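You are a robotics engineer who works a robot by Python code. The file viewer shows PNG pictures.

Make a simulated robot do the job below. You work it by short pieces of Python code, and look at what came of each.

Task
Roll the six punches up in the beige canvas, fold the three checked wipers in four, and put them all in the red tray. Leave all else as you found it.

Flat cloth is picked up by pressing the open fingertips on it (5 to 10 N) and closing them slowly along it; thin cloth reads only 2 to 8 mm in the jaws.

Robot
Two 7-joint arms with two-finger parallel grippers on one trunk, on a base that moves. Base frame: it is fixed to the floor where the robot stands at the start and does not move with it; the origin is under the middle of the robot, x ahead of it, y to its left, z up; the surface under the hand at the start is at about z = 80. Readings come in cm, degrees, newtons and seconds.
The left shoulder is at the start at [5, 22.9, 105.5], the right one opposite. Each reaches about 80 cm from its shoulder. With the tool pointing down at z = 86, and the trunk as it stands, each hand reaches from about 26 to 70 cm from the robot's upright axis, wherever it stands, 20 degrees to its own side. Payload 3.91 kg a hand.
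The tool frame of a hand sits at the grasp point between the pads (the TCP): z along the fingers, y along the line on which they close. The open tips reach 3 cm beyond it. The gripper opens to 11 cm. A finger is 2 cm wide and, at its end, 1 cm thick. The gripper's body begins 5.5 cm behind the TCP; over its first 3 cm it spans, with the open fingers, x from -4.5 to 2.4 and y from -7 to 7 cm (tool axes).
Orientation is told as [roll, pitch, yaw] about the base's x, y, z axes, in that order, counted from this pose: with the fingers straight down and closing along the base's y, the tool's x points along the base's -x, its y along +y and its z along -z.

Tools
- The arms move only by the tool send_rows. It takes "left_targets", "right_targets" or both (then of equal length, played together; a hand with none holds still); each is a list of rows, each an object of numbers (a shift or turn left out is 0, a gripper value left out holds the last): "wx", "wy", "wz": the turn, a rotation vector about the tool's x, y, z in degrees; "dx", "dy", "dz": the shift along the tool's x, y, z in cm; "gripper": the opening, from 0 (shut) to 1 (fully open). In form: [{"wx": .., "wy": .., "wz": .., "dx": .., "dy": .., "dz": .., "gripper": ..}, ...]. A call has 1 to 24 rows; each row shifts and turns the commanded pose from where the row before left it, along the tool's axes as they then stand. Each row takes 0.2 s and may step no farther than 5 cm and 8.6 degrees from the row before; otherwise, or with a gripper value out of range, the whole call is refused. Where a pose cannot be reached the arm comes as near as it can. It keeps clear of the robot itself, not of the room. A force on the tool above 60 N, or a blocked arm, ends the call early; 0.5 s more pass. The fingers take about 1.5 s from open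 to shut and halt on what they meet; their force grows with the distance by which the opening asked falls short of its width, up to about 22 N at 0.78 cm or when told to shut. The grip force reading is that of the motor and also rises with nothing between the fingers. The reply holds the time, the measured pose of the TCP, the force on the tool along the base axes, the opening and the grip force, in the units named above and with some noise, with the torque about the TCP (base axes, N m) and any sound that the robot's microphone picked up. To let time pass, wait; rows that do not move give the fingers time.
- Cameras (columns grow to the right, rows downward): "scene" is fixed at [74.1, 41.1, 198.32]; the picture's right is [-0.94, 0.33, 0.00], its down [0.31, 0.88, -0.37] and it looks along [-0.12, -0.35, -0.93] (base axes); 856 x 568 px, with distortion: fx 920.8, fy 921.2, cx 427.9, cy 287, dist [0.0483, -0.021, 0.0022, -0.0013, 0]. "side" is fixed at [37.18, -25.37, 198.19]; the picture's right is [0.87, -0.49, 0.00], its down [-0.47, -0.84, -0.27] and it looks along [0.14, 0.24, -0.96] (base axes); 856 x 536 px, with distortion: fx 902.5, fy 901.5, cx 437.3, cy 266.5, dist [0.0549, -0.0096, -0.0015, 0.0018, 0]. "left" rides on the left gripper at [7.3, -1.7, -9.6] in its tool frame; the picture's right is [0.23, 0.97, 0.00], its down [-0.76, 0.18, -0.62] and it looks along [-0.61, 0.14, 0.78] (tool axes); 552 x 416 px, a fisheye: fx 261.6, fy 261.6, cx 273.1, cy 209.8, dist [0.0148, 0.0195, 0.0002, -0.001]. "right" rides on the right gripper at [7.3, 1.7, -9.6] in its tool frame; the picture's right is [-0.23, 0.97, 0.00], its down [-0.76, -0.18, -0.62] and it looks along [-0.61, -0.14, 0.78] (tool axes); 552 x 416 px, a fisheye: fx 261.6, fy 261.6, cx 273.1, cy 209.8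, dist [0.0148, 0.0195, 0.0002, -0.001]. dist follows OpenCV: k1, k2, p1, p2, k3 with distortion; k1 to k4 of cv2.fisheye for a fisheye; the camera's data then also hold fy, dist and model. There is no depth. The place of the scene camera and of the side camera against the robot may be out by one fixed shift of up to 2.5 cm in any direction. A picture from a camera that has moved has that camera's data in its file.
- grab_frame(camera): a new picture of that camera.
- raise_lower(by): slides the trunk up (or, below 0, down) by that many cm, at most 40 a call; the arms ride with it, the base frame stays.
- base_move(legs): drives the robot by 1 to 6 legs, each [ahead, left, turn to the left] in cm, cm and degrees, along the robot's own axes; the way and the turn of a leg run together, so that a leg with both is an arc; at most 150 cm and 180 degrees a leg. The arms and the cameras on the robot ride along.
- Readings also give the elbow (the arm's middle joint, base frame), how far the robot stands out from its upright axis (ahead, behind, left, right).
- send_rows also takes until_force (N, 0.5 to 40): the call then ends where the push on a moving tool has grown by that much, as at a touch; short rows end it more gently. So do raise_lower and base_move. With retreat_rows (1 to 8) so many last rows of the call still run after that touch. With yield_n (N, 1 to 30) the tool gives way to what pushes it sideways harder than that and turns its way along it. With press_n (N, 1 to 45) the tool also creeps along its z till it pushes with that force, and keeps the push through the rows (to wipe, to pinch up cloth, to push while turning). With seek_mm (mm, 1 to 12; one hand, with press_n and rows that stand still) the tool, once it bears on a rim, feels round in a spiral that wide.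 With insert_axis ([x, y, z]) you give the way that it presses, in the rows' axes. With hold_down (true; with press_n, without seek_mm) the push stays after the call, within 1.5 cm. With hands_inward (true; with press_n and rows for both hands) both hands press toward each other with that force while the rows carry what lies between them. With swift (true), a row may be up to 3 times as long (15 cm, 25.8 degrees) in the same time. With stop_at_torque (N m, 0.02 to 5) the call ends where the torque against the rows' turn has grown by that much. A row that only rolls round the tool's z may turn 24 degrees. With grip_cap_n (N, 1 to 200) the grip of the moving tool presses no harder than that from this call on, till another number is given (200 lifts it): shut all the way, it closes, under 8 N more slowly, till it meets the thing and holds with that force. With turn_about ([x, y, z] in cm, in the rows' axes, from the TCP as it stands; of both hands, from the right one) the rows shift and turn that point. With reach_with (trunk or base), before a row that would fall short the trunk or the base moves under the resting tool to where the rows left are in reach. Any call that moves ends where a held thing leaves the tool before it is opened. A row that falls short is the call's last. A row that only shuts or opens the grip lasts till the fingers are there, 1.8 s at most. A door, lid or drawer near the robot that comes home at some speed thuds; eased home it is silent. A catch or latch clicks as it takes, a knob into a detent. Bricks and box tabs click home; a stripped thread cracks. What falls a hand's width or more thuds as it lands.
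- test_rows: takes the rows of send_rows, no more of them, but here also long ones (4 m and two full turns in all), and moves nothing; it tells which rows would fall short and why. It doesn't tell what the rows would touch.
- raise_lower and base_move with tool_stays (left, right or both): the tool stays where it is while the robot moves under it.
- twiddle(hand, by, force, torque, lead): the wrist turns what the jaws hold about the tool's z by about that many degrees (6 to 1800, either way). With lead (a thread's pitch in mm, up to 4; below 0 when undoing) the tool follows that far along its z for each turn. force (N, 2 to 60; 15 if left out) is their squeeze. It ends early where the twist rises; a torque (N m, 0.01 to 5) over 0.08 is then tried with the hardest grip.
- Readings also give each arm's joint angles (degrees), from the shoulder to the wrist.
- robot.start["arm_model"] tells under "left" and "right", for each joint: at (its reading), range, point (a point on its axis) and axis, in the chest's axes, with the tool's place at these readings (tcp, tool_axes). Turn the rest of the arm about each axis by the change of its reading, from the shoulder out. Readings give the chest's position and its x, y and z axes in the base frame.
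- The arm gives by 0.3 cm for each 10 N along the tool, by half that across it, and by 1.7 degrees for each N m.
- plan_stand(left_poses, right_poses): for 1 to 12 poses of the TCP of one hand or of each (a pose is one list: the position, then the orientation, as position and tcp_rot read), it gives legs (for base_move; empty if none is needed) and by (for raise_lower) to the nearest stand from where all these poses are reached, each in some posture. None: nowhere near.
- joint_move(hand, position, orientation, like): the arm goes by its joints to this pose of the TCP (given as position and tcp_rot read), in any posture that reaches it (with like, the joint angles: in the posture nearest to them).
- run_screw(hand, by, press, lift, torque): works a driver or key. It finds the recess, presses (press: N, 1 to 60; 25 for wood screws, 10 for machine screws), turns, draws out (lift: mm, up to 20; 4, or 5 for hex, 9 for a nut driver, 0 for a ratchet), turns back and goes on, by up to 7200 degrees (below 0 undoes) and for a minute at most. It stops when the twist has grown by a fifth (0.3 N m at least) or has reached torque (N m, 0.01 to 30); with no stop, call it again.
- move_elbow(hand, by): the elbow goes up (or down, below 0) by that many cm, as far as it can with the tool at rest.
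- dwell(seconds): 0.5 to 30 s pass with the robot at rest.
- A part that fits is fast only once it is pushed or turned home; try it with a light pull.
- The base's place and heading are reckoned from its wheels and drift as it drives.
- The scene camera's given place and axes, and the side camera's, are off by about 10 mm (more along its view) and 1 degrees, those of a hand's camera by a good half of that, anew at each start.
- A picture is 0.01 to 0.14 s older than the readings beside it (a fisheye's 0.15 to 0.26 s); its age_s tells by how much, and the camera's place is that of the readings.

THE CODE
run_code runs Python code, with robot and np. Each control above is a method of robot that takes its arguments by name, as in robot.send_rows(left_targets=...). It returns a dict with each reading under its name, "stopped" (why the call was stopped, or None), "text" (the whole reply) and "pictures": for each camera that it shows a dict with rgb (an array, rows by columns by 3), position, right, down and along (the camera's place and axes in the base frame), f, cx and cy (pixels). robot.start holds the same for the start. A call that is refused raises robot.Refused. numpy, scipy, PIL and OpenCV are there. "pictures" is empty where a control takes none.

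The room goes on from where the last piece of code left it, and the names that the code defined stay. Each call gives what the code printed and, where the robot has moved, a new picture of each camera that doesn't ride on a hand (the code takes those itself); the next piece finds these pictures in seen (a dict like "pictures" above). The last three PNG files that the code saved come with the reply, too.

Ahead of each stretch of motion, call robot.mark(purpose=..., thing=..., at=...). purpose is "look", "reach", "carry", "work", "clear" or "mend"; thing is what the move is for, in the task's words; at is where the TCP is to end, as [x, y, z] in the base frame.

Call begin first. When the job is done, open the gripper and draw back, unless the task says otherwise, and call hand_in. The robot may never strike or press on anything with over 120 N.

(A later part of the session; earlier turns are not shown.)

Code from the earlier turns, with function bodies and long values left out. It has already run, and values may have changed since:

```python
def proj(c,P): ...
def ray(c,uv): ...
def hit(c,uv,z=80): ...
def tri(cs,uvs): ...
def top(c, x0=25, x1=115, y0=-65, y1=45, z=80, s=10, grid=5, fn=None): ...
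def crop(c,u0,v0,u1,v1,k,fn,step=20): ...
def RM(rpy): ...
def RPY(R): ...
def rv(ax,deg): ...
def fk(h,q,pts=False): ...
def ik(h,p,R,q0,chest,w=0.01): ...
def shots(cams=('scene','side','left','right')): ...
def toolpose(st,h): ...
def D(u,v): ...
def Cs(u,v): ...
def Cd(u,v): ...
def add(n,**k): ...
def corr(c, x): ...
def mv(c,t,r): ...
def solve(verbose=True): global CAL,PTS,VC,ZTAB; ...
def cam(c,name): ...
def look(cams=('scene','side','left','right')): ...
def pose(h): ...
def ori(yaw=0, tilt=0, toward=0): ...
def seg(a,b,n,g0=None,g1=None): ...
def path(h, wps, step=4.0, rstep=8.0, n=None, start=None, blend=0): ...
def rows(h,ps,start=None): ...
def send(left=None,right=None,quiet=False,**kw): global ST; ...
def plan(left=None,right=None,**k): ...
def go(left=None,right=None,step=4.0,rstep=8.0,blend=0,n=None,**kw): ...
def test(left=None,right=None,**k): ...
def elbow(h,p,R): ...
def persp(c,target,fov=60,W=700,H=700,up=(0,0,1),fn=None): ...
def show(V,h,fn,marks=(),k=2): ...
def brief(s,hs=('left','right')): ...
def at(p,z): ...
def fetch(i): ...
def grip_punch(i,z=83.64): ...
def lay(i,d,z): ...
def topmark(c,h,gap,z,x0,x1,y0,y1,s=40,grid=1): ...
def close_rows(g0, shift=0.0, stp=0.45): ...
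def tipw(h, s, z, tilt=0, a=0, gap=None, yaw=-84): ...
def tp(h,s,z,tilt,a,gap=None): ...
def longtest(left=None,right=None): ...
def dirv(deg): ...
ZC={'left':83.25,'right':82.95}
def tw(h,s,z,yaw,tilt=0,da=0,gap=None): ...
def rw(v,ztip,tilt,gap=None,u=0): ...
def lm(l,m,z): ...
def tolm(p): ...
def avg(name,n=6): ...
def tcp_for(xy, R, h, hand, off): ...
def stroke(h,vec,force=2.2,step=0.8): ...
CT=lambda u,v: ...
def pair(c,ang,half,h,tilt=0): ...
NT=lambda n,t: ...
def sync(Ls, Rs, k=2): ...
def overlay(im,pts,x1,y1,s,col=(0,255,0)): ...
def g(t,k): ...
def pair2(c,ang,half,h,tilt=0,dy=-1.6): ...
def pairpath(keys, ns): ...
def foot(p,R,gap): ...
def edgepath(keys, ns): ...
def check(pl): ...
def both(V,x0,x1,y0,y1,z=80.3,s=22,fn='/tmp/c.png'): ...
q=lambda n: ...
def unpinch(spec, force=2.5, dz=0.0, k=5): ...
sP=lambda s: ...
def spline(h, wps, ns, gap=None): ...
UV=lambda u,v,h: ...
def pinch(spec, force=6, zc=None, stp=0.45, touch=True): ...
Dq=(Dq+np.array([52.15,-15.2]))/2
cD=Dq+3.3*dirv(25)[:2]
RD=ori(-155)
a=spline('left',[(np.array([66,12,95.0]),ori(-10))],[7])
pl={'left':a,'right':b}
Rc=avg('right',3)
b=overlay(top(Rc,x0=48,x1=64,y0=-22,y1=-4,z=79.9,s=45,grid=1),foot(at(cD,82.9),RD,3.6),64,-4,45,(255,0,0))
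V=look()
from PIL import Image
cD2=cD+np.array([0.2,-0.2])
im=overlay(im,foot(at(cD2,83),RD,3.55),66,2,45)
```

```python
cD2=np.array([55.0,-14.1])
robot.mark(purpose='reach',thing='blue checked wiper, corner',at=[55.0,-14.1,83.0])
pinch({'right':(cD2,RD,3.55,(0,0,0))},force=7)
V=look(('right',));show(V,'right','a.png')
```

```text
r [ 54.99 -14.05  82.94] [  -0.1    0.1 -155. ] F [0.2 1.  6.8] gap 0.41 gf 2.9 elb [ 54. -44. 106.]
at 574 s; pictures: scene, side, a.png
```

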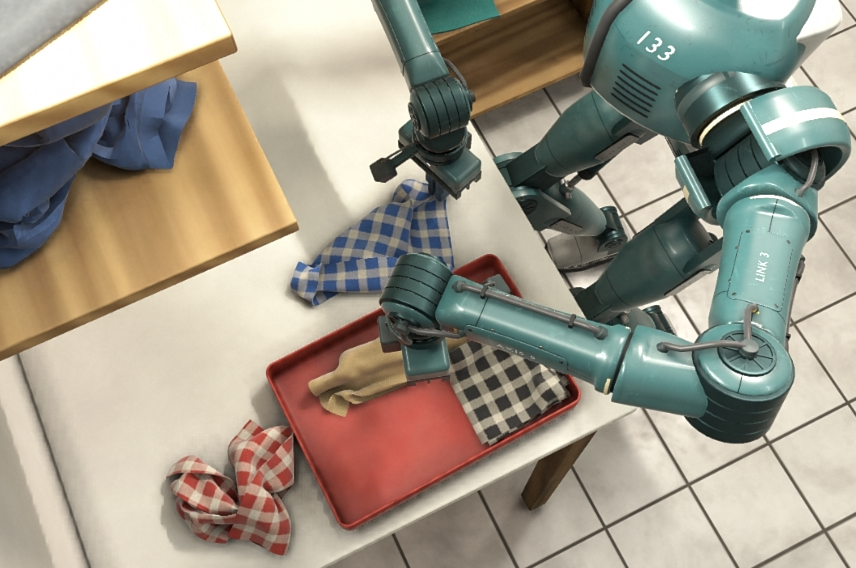

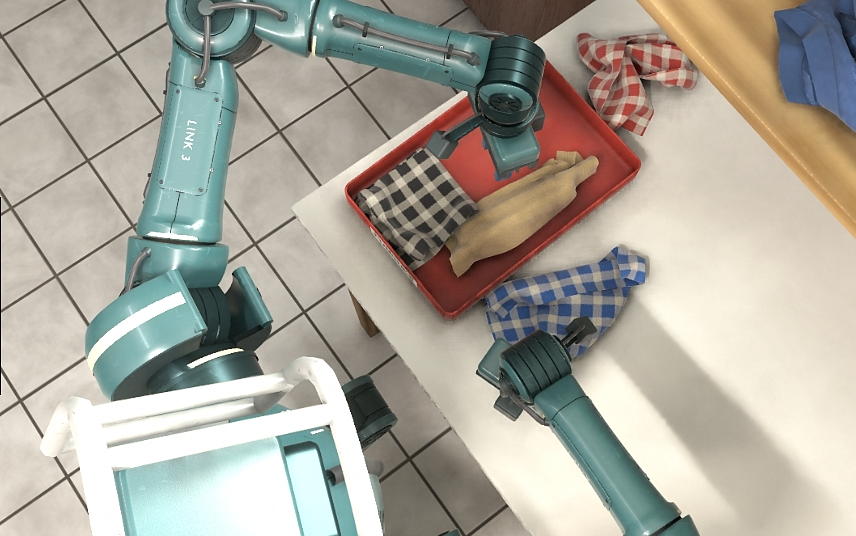

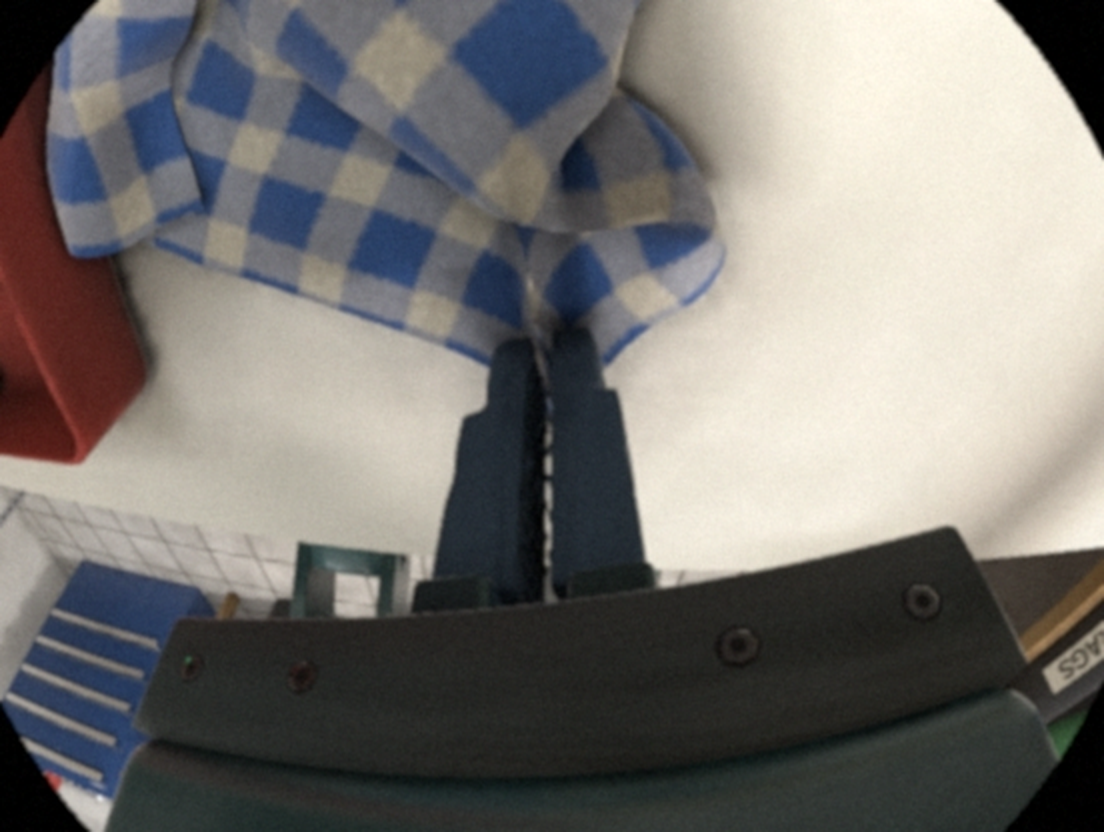

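```python
send(right=[{'gripper':0.083},{},{'gripper':0.0},{},{}],press_n=7)
```

```text
r [ 55.01 -14.02  82.94] [   0.3   -0.1 -155. ] F [-0.6  0.3  6.8] gap 0.26 gf 15.1 elb [ 54. -44. 106.]
at 576 s; pictures: scene, side
```

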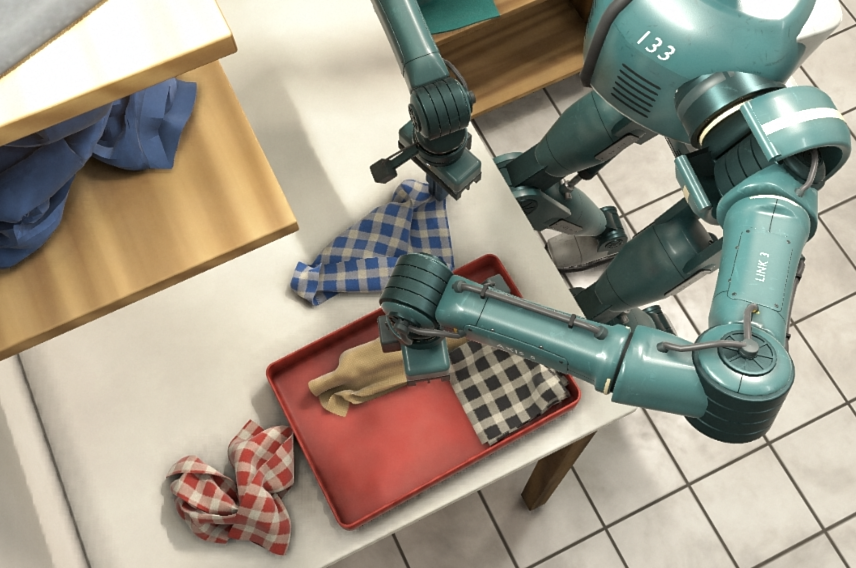

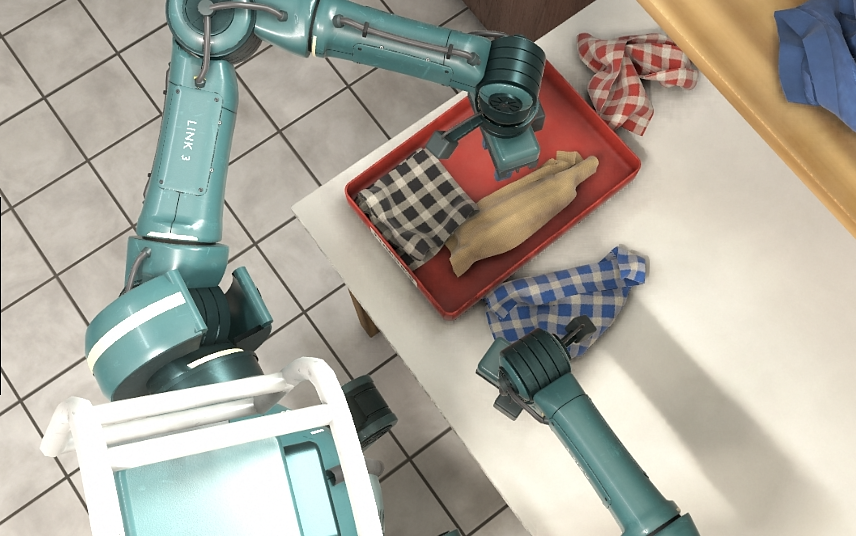

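```python
robot.mark(purpose='work',thing='blue checked wiper',at=[55,-19,102.4])
r=spline('right',[((54.6,-16.5,91),ori(-150)),((55,-19,102.4),ori(-135))],[4,6])
check({'right':r})
send(right=r)
V=look()
both(V,44,90,-36,8,80.3,18,'a.png');show(V,'right','b.png');show(V,'left','c.png')
```

```text
every row is in reach
  r [ 55.03 -19.16 102.08] [  -0.3    0.  -135.1] F [-0.2  0.5  0.1] gap 0.26 gf 14.8 elb [ 52. -48. 115.]
at 579 s; pictures: scene, side, a.png, b.png, c.png
```

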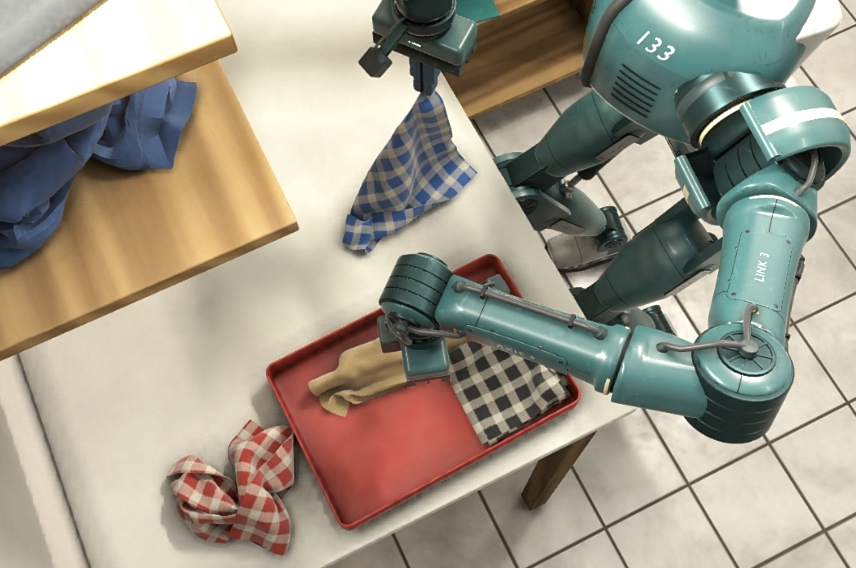

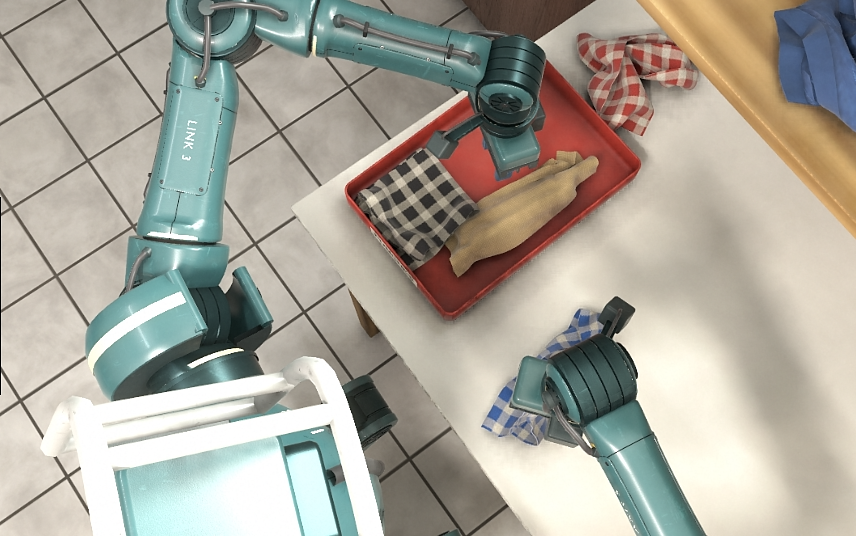

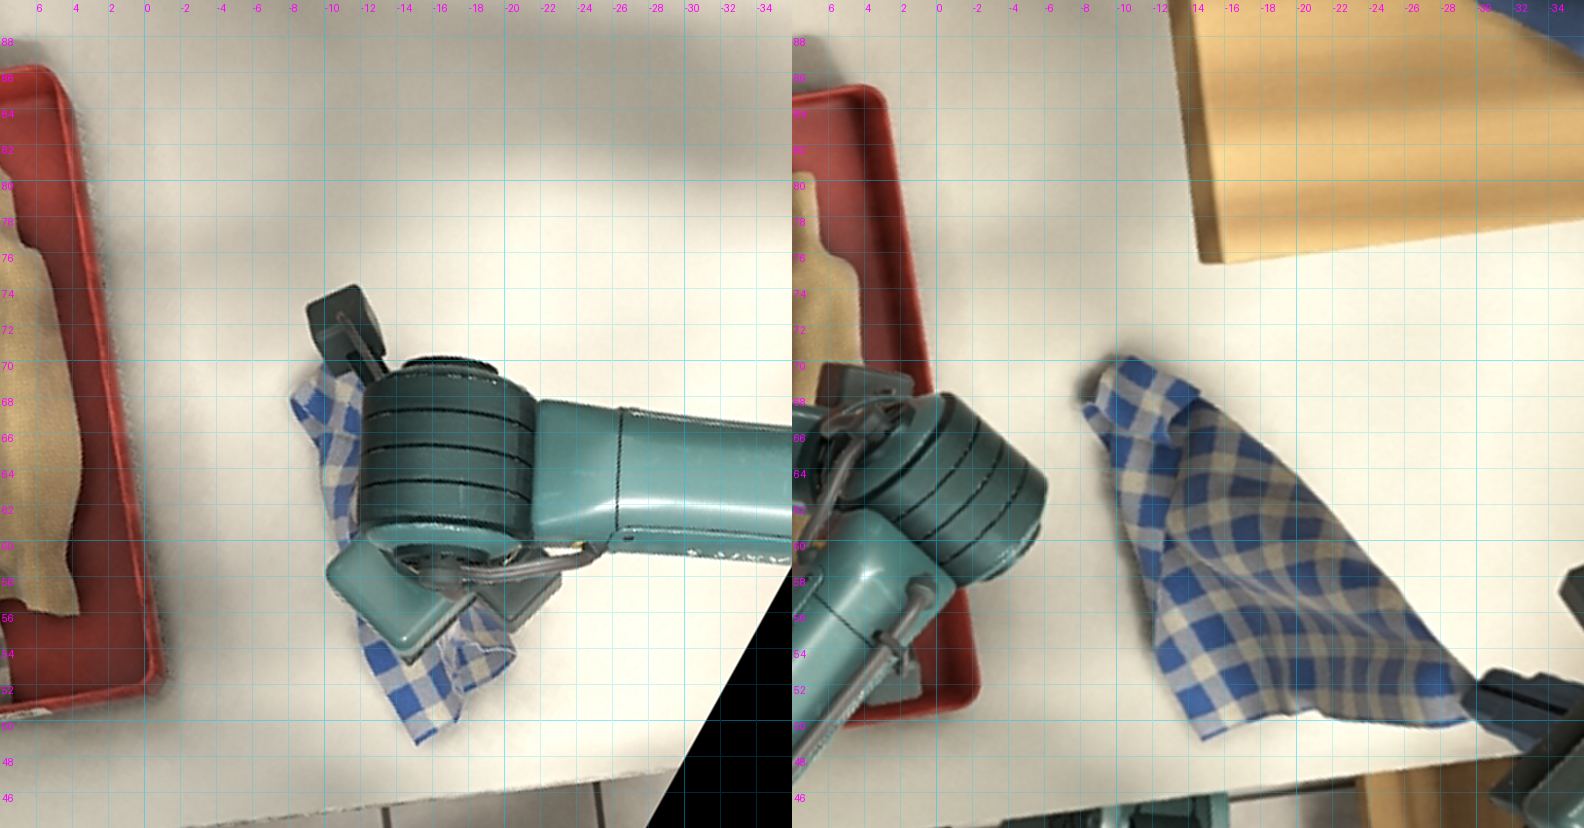

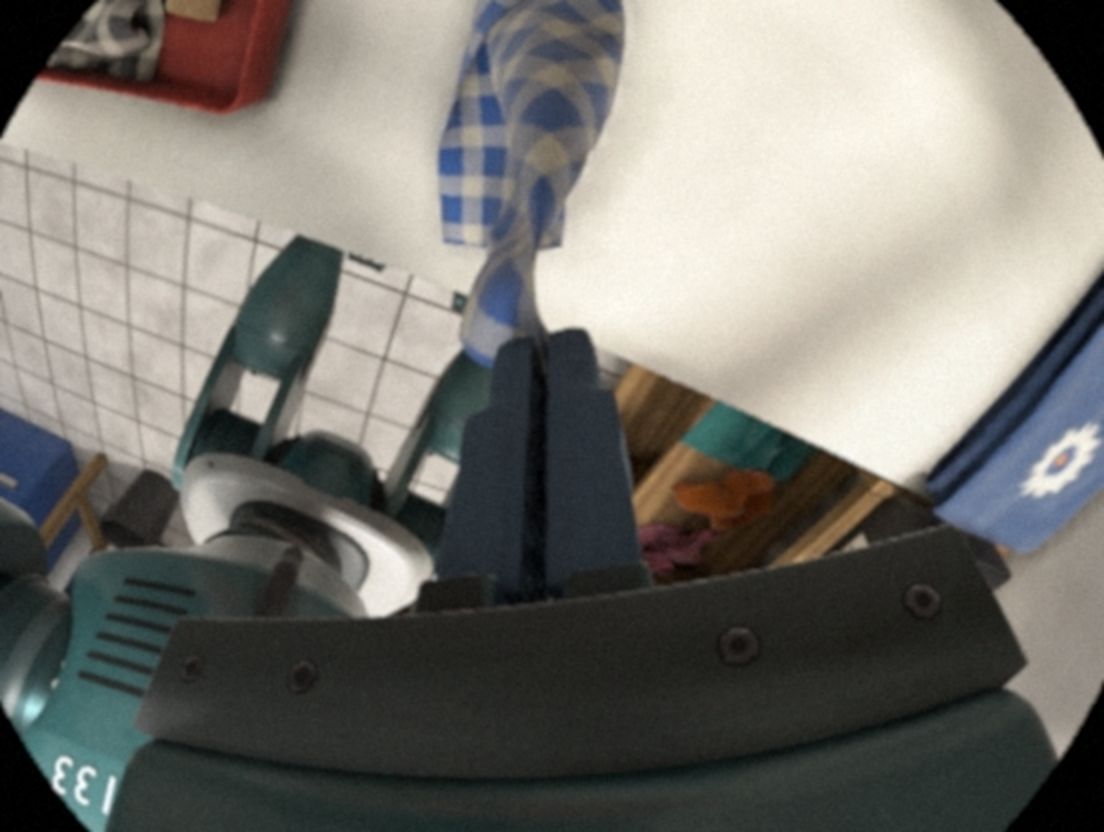

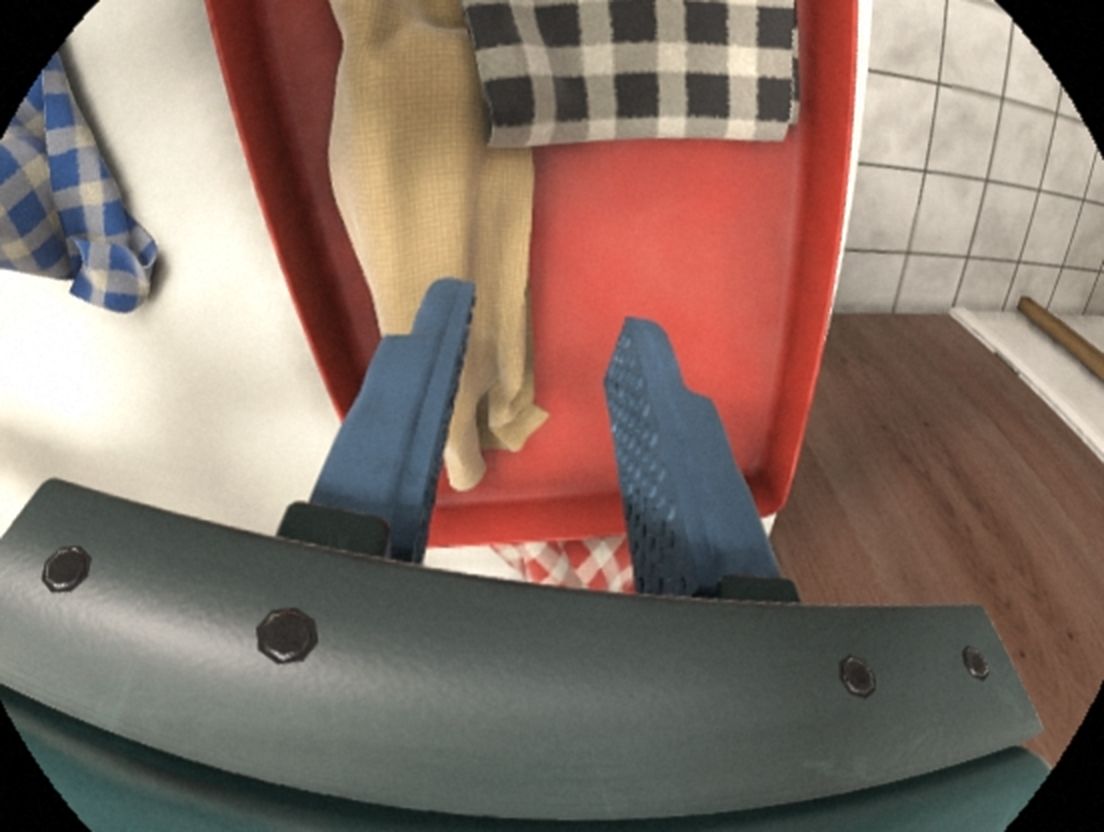

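```python
robot.mark(purpose='reach',thing='blue checked wiper, second corner',at=[52.2,-15.6,87])
rr=spline('right',[((57,-25,98),ori(-122)),((59,-30.5,91),ori(-110)),((59.8,-32,86.5),ori(-105))],[4,4,3])
rl=spline('left',[((58,0,95),ori(-12)),((52.6,-13,90),ori(-14)),((52.2,-15.4,87.2),ori(-14))],[4,4,3],gap=3.4)
pl={'left':rl,'right':rr}
if check(pl):
    send(**pl)
    V=look()
    both(V,44,80,-40,2,80.3,20,'a.png');show(V,'left','b.png')
    Image.fromarray(top(V['left'],x0=44,x1=62,y0=-26,y1=-6,z=80.1,s=45,grid=2)).save('c.png')
```

```text
every row is in reach
  l [ 52.18 -15.47  87.11] [  0.1   0.  -13.8] F [-0.1 -0.3  0.5] gap 3.44 gf 0.1 elb [ 52.  12. 119.]
  r [ 59.77 -31.99  86.47] [   0.3   -0.1 -105.1] F [0.  0.5 0.1] gap 0.26 gf 15.0 elb [ 47. -59. 105.]
at 581 s; pictures: scene, side, a.png, b.png, c.png
```

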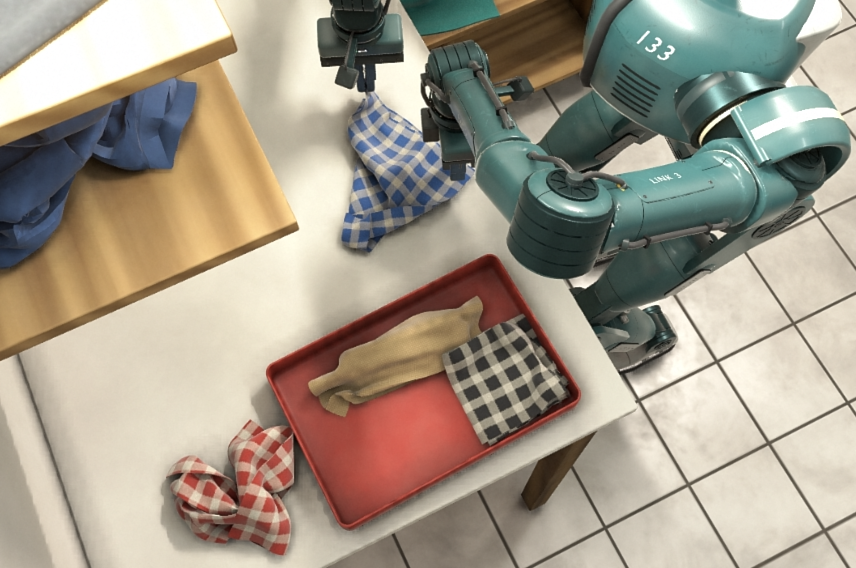

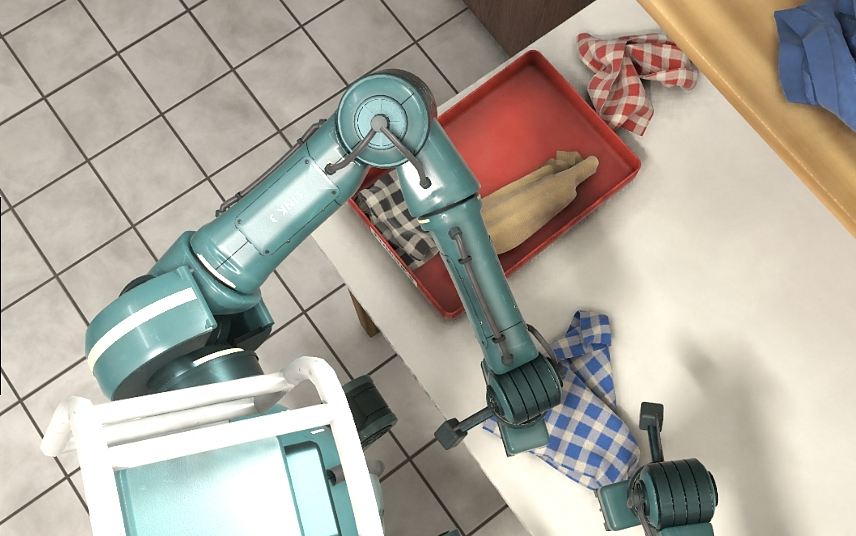

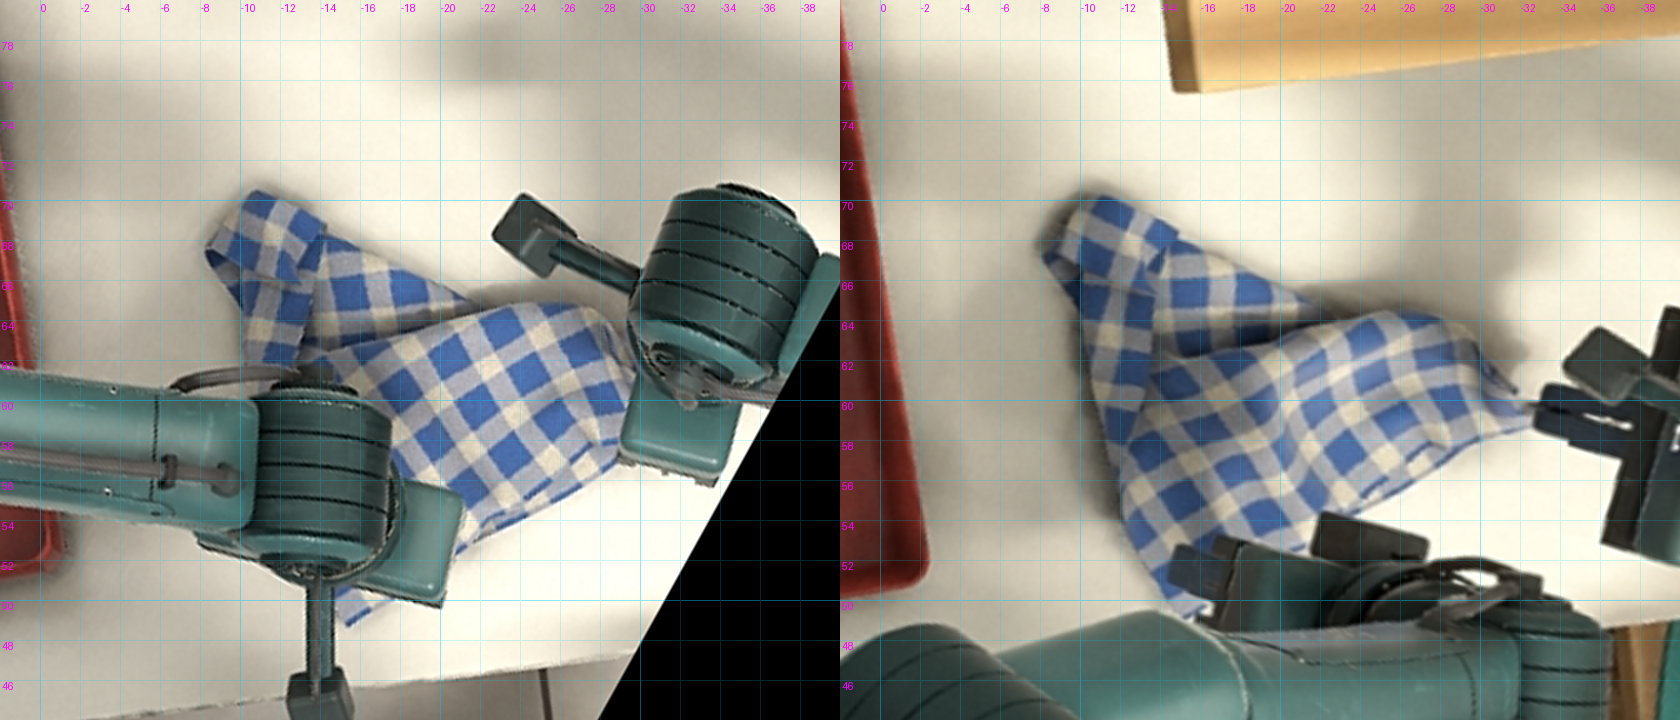

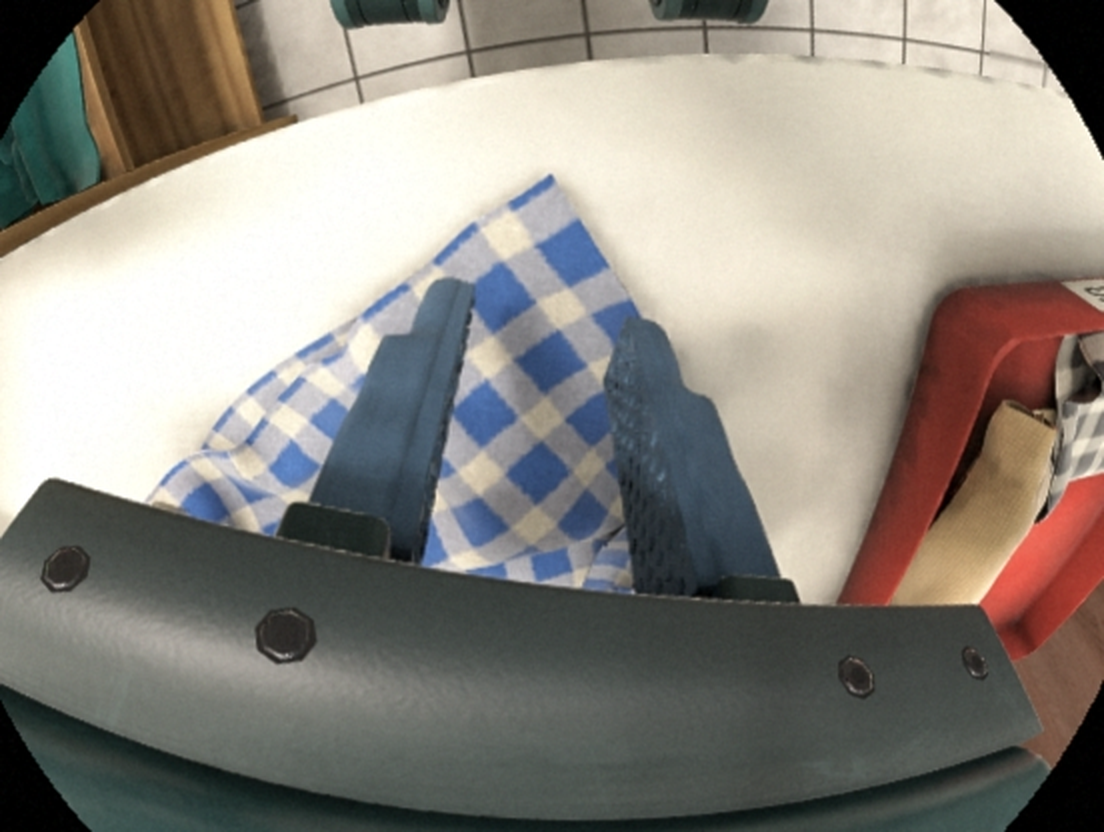

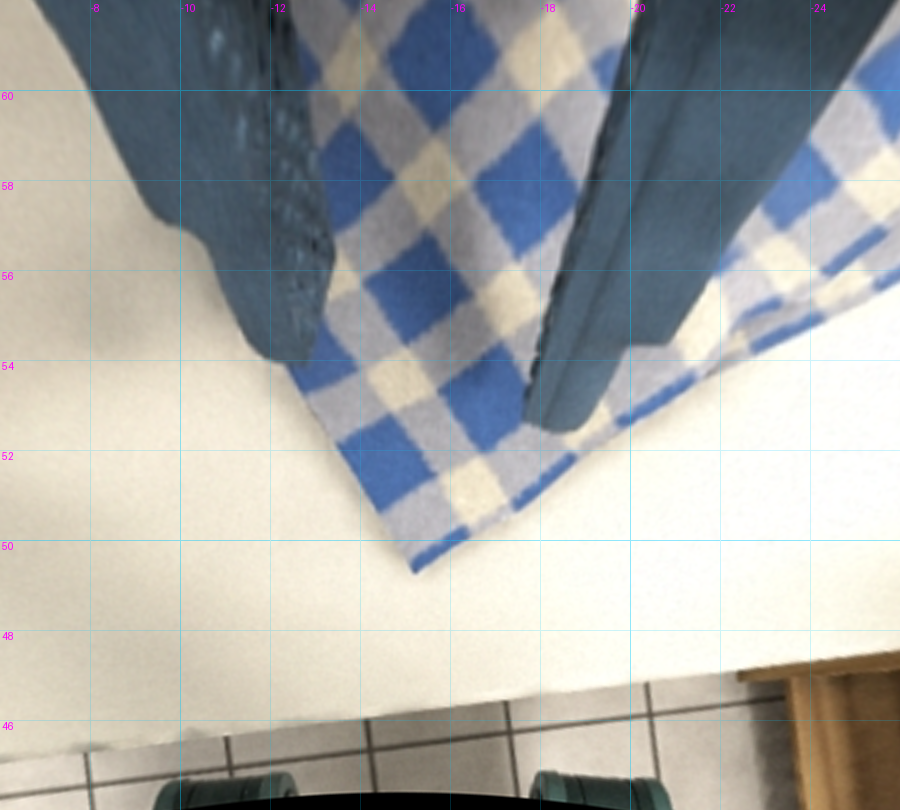

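```python
cC=np.array([52.4,-15.85]);RC=ori(-13)
robot.mark(purpose='reach',thing='blue checked wiper, second corner',at=[52.4,-15.85,83.3])
go(left=[(at(cC,84.6),RC)],right=[((58.7,-30.3,86.0),None)],step=1.0,quiet=True)
pinch({'left':(cC,RC,3.44,(0,0,0))},force=7)
V=look(('left','right'));show(V,'left','a.png');show(V,'right','b.png')
```

```text
l [ 52.37 -15.96  83.42] [  0.   0. -13.] F [-1.5 -0.6  7.7] gap 0.22 gf 20.4 elb [ 53.  10. 117.]
at 586 s; pictures: scene, side, a.png, b.png
```

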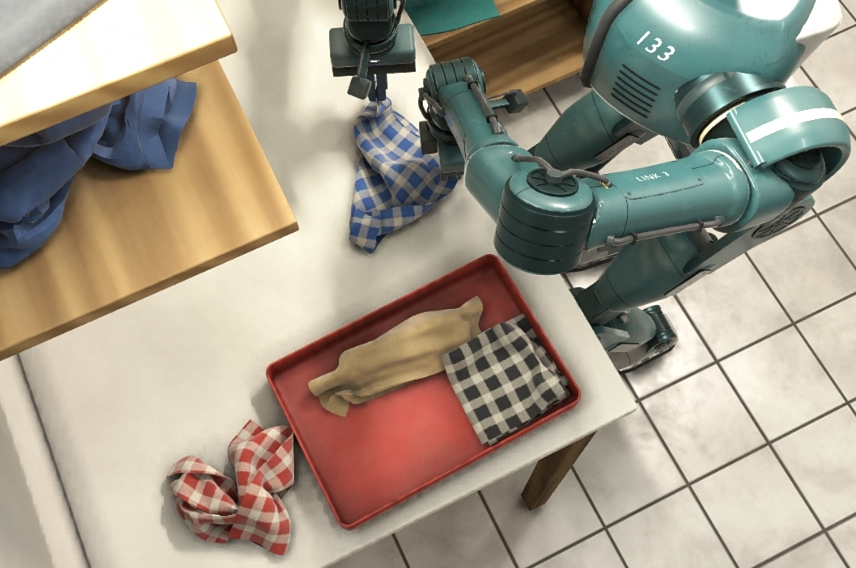

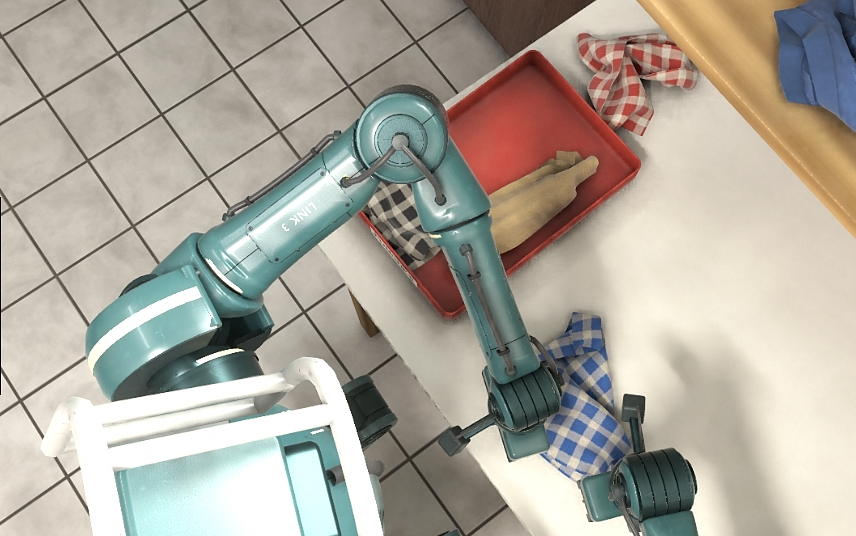

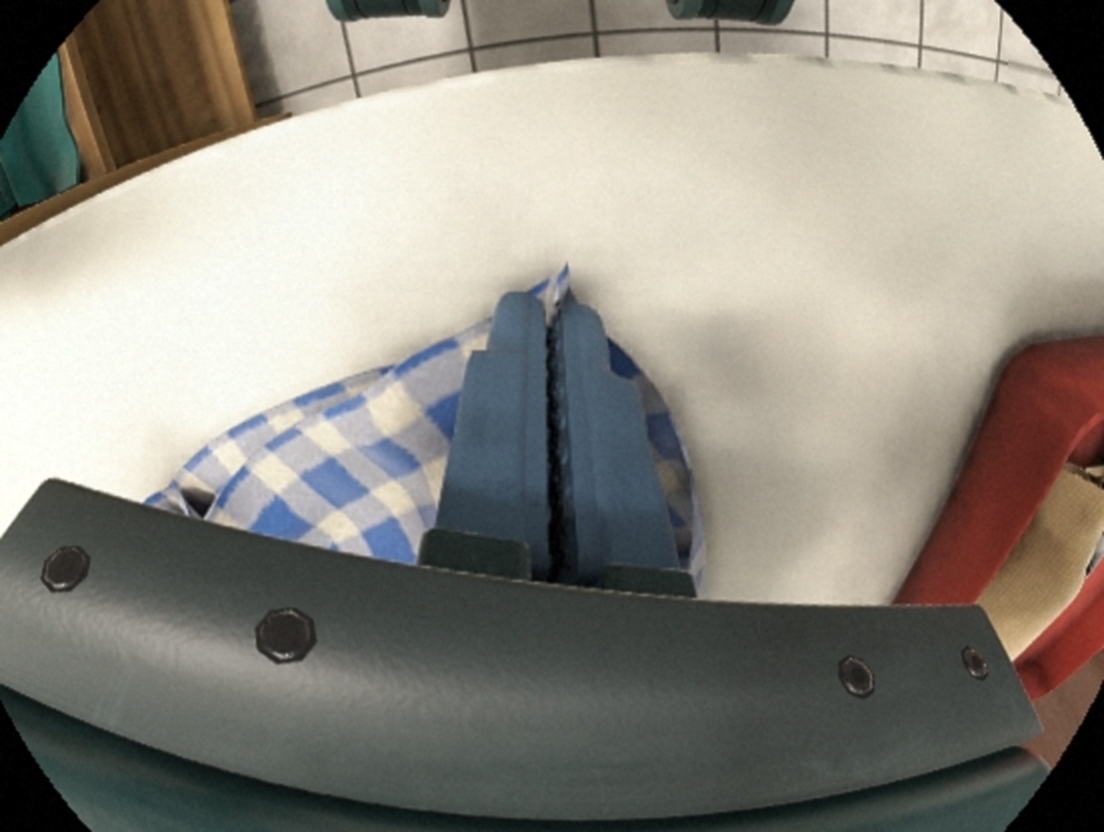

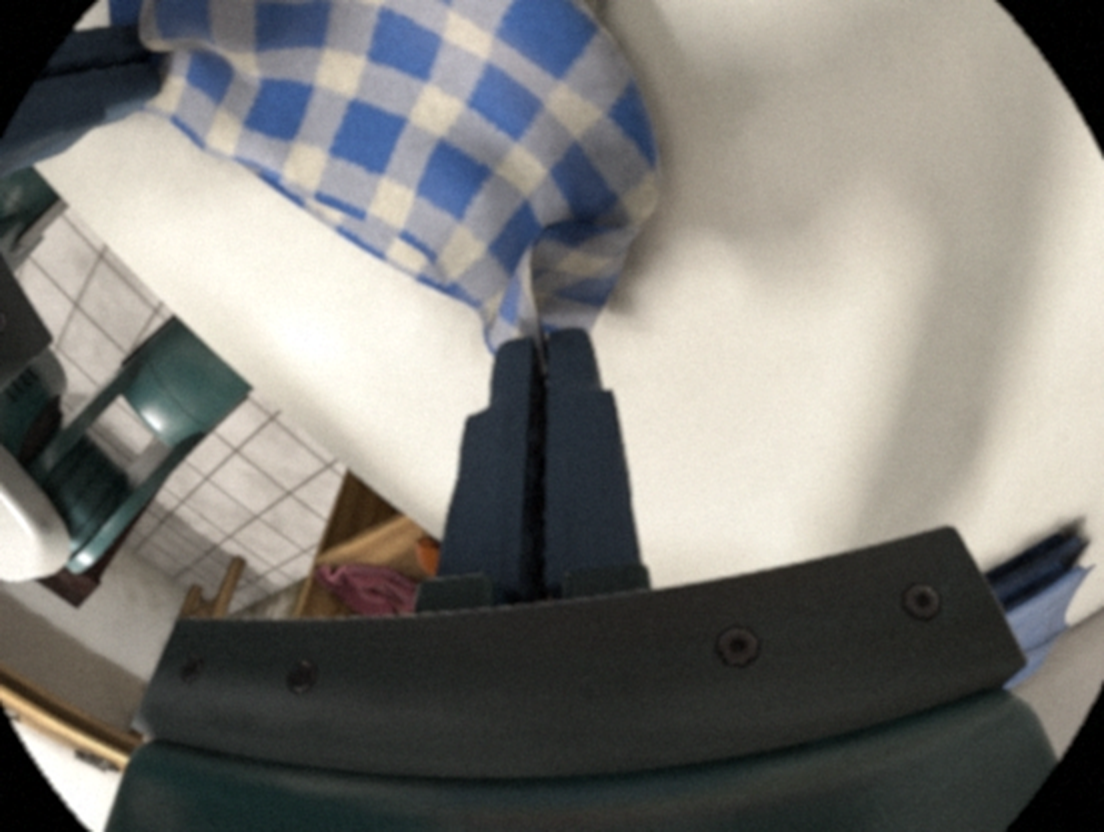

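```python
pl,Ls,Rs=edgepath([(56,-21.5,104,7.8,10,-48,-97),(55,-18.4,90,7.9,23.2,-100,-85)],[7,8])
robot.mark(purpose='work',thing='blue checked wiper',at=[55,-10.5,106.5])
if check(pl):
    send(**pl)
    V=look();show(V,'left','a.png');show(V,'right','b.png');crop(V['scene'],280,0,560,300,3.5,'c.png')
```

```text
every row is in reach
  l [ 55.01 -10.34 106.23] [ -0.1   0.1 -99.8] F [-0.2 -0.1 -0.1] gap 0.22 gf 20.1 elb [ 48.  19. 121.]
  r [ 55.2  -26.34 106.12] [ -0.1   0.2 -84.8] F [-0.1  0.4  0. ] gap 0.26 gf 15.1 elb [ 48. -54. 117.]
at 591 s; pictures: scene, side, a.png, b.png, c.png
```

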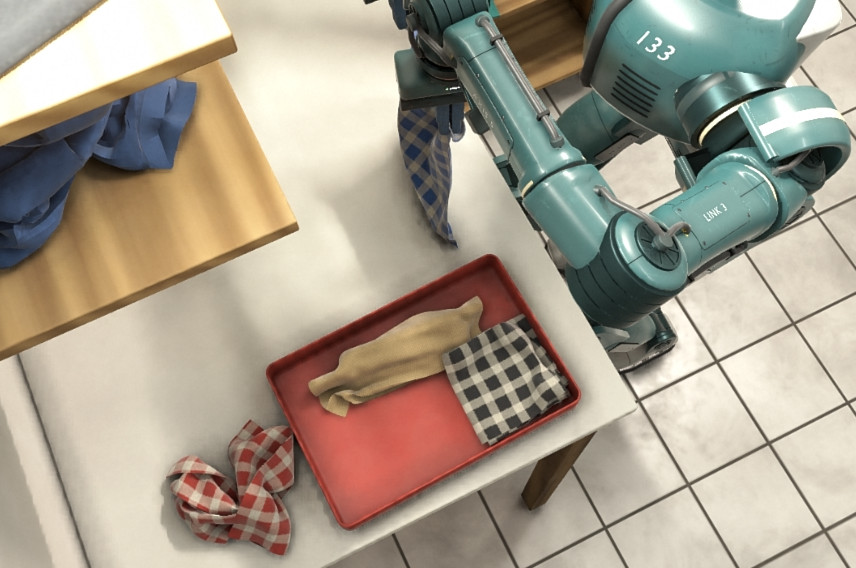

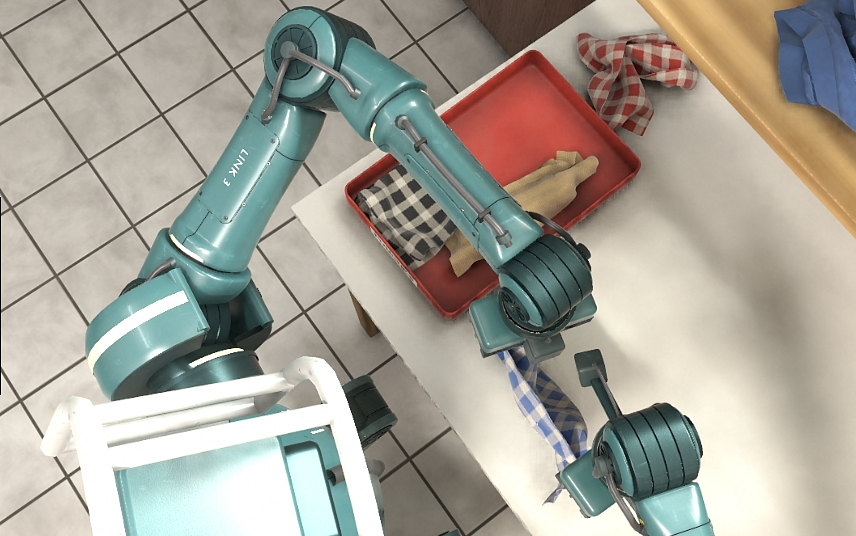

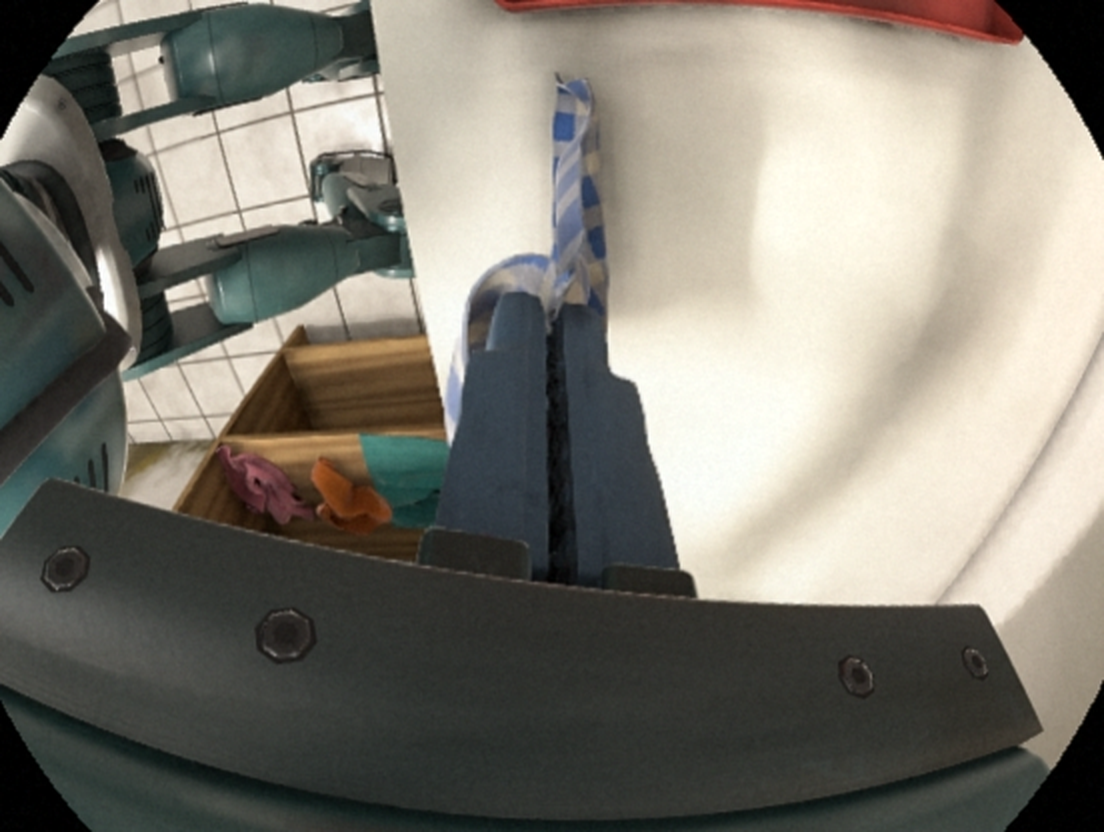

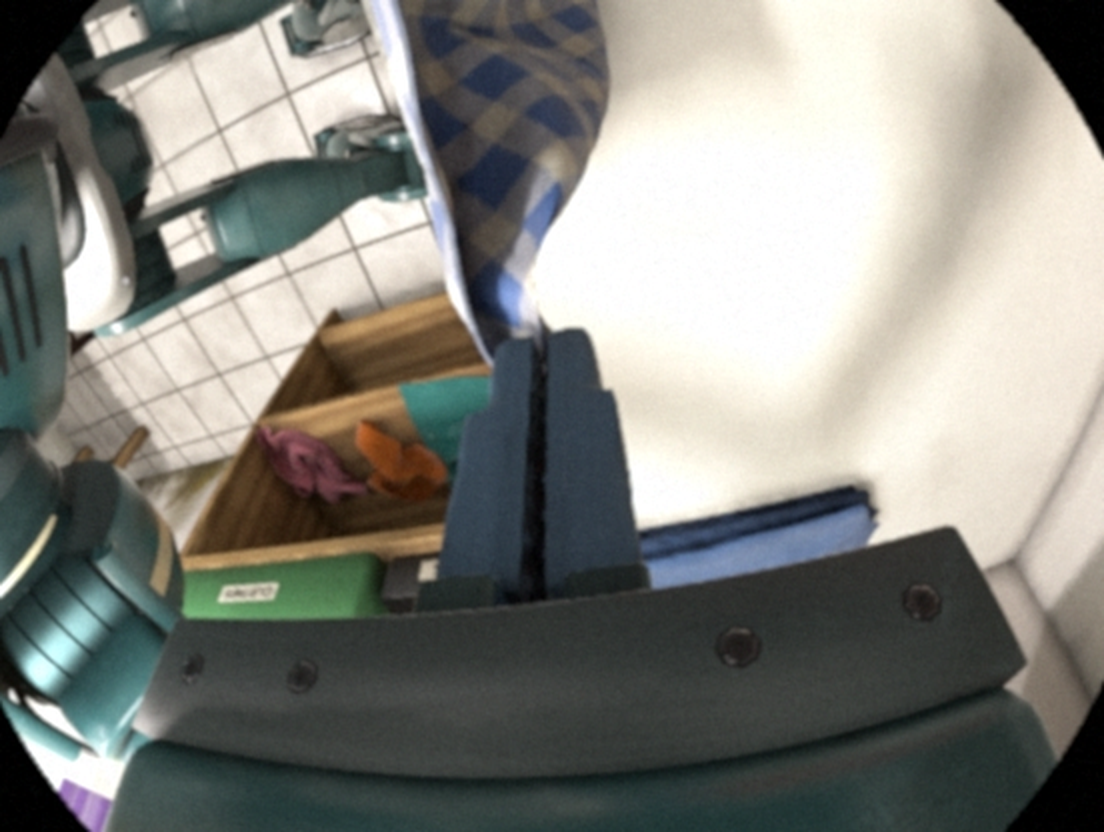

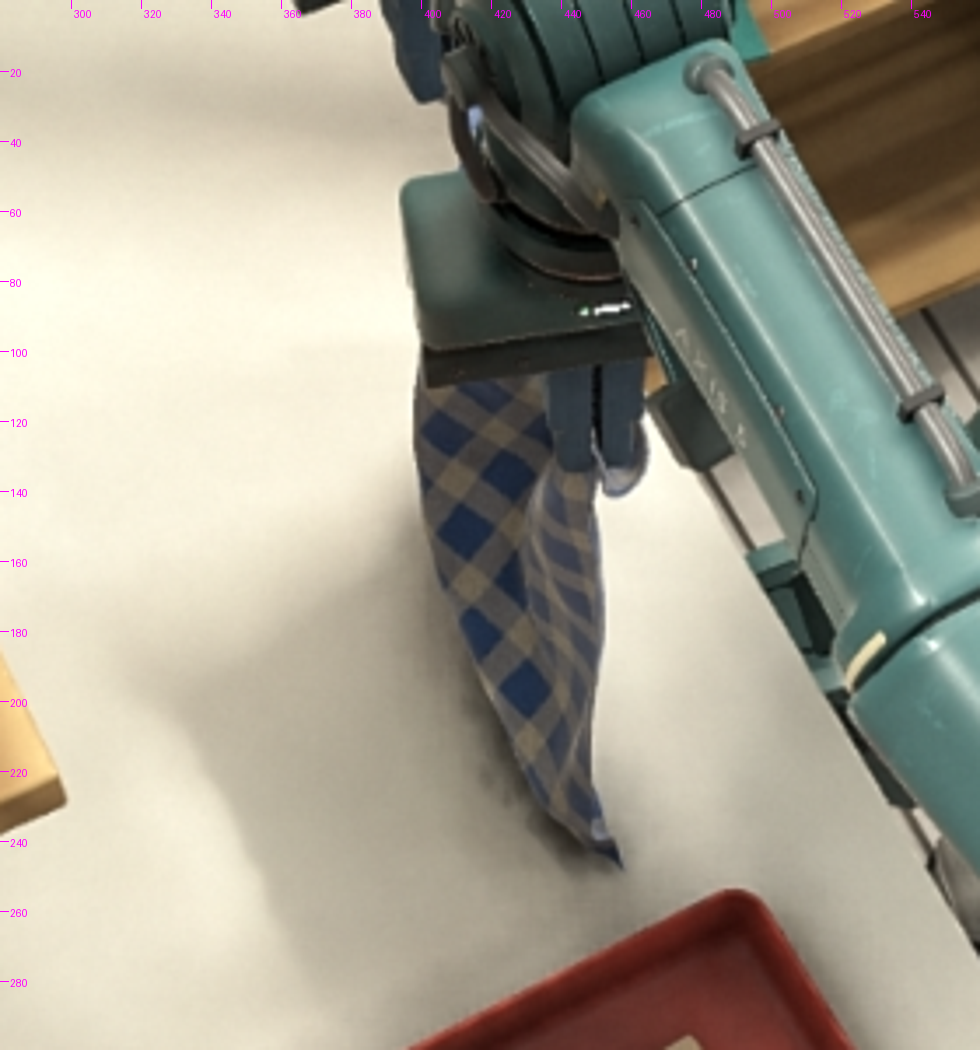

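```python
print(tri([V['scene'],V['left']],[(457,247),(279,37)]))
crop(V['side'],470,320,640,530,5,'a.png')
print(hit(V['side'],[(543,503)],81))
```

```text
(array([55.43, -4.93, 80.01]), [0.07335954852809798, 0.07335954852809204])
[[ 50.49 -27.11  81.  ]]
at 591 s; pictures: a.png
```

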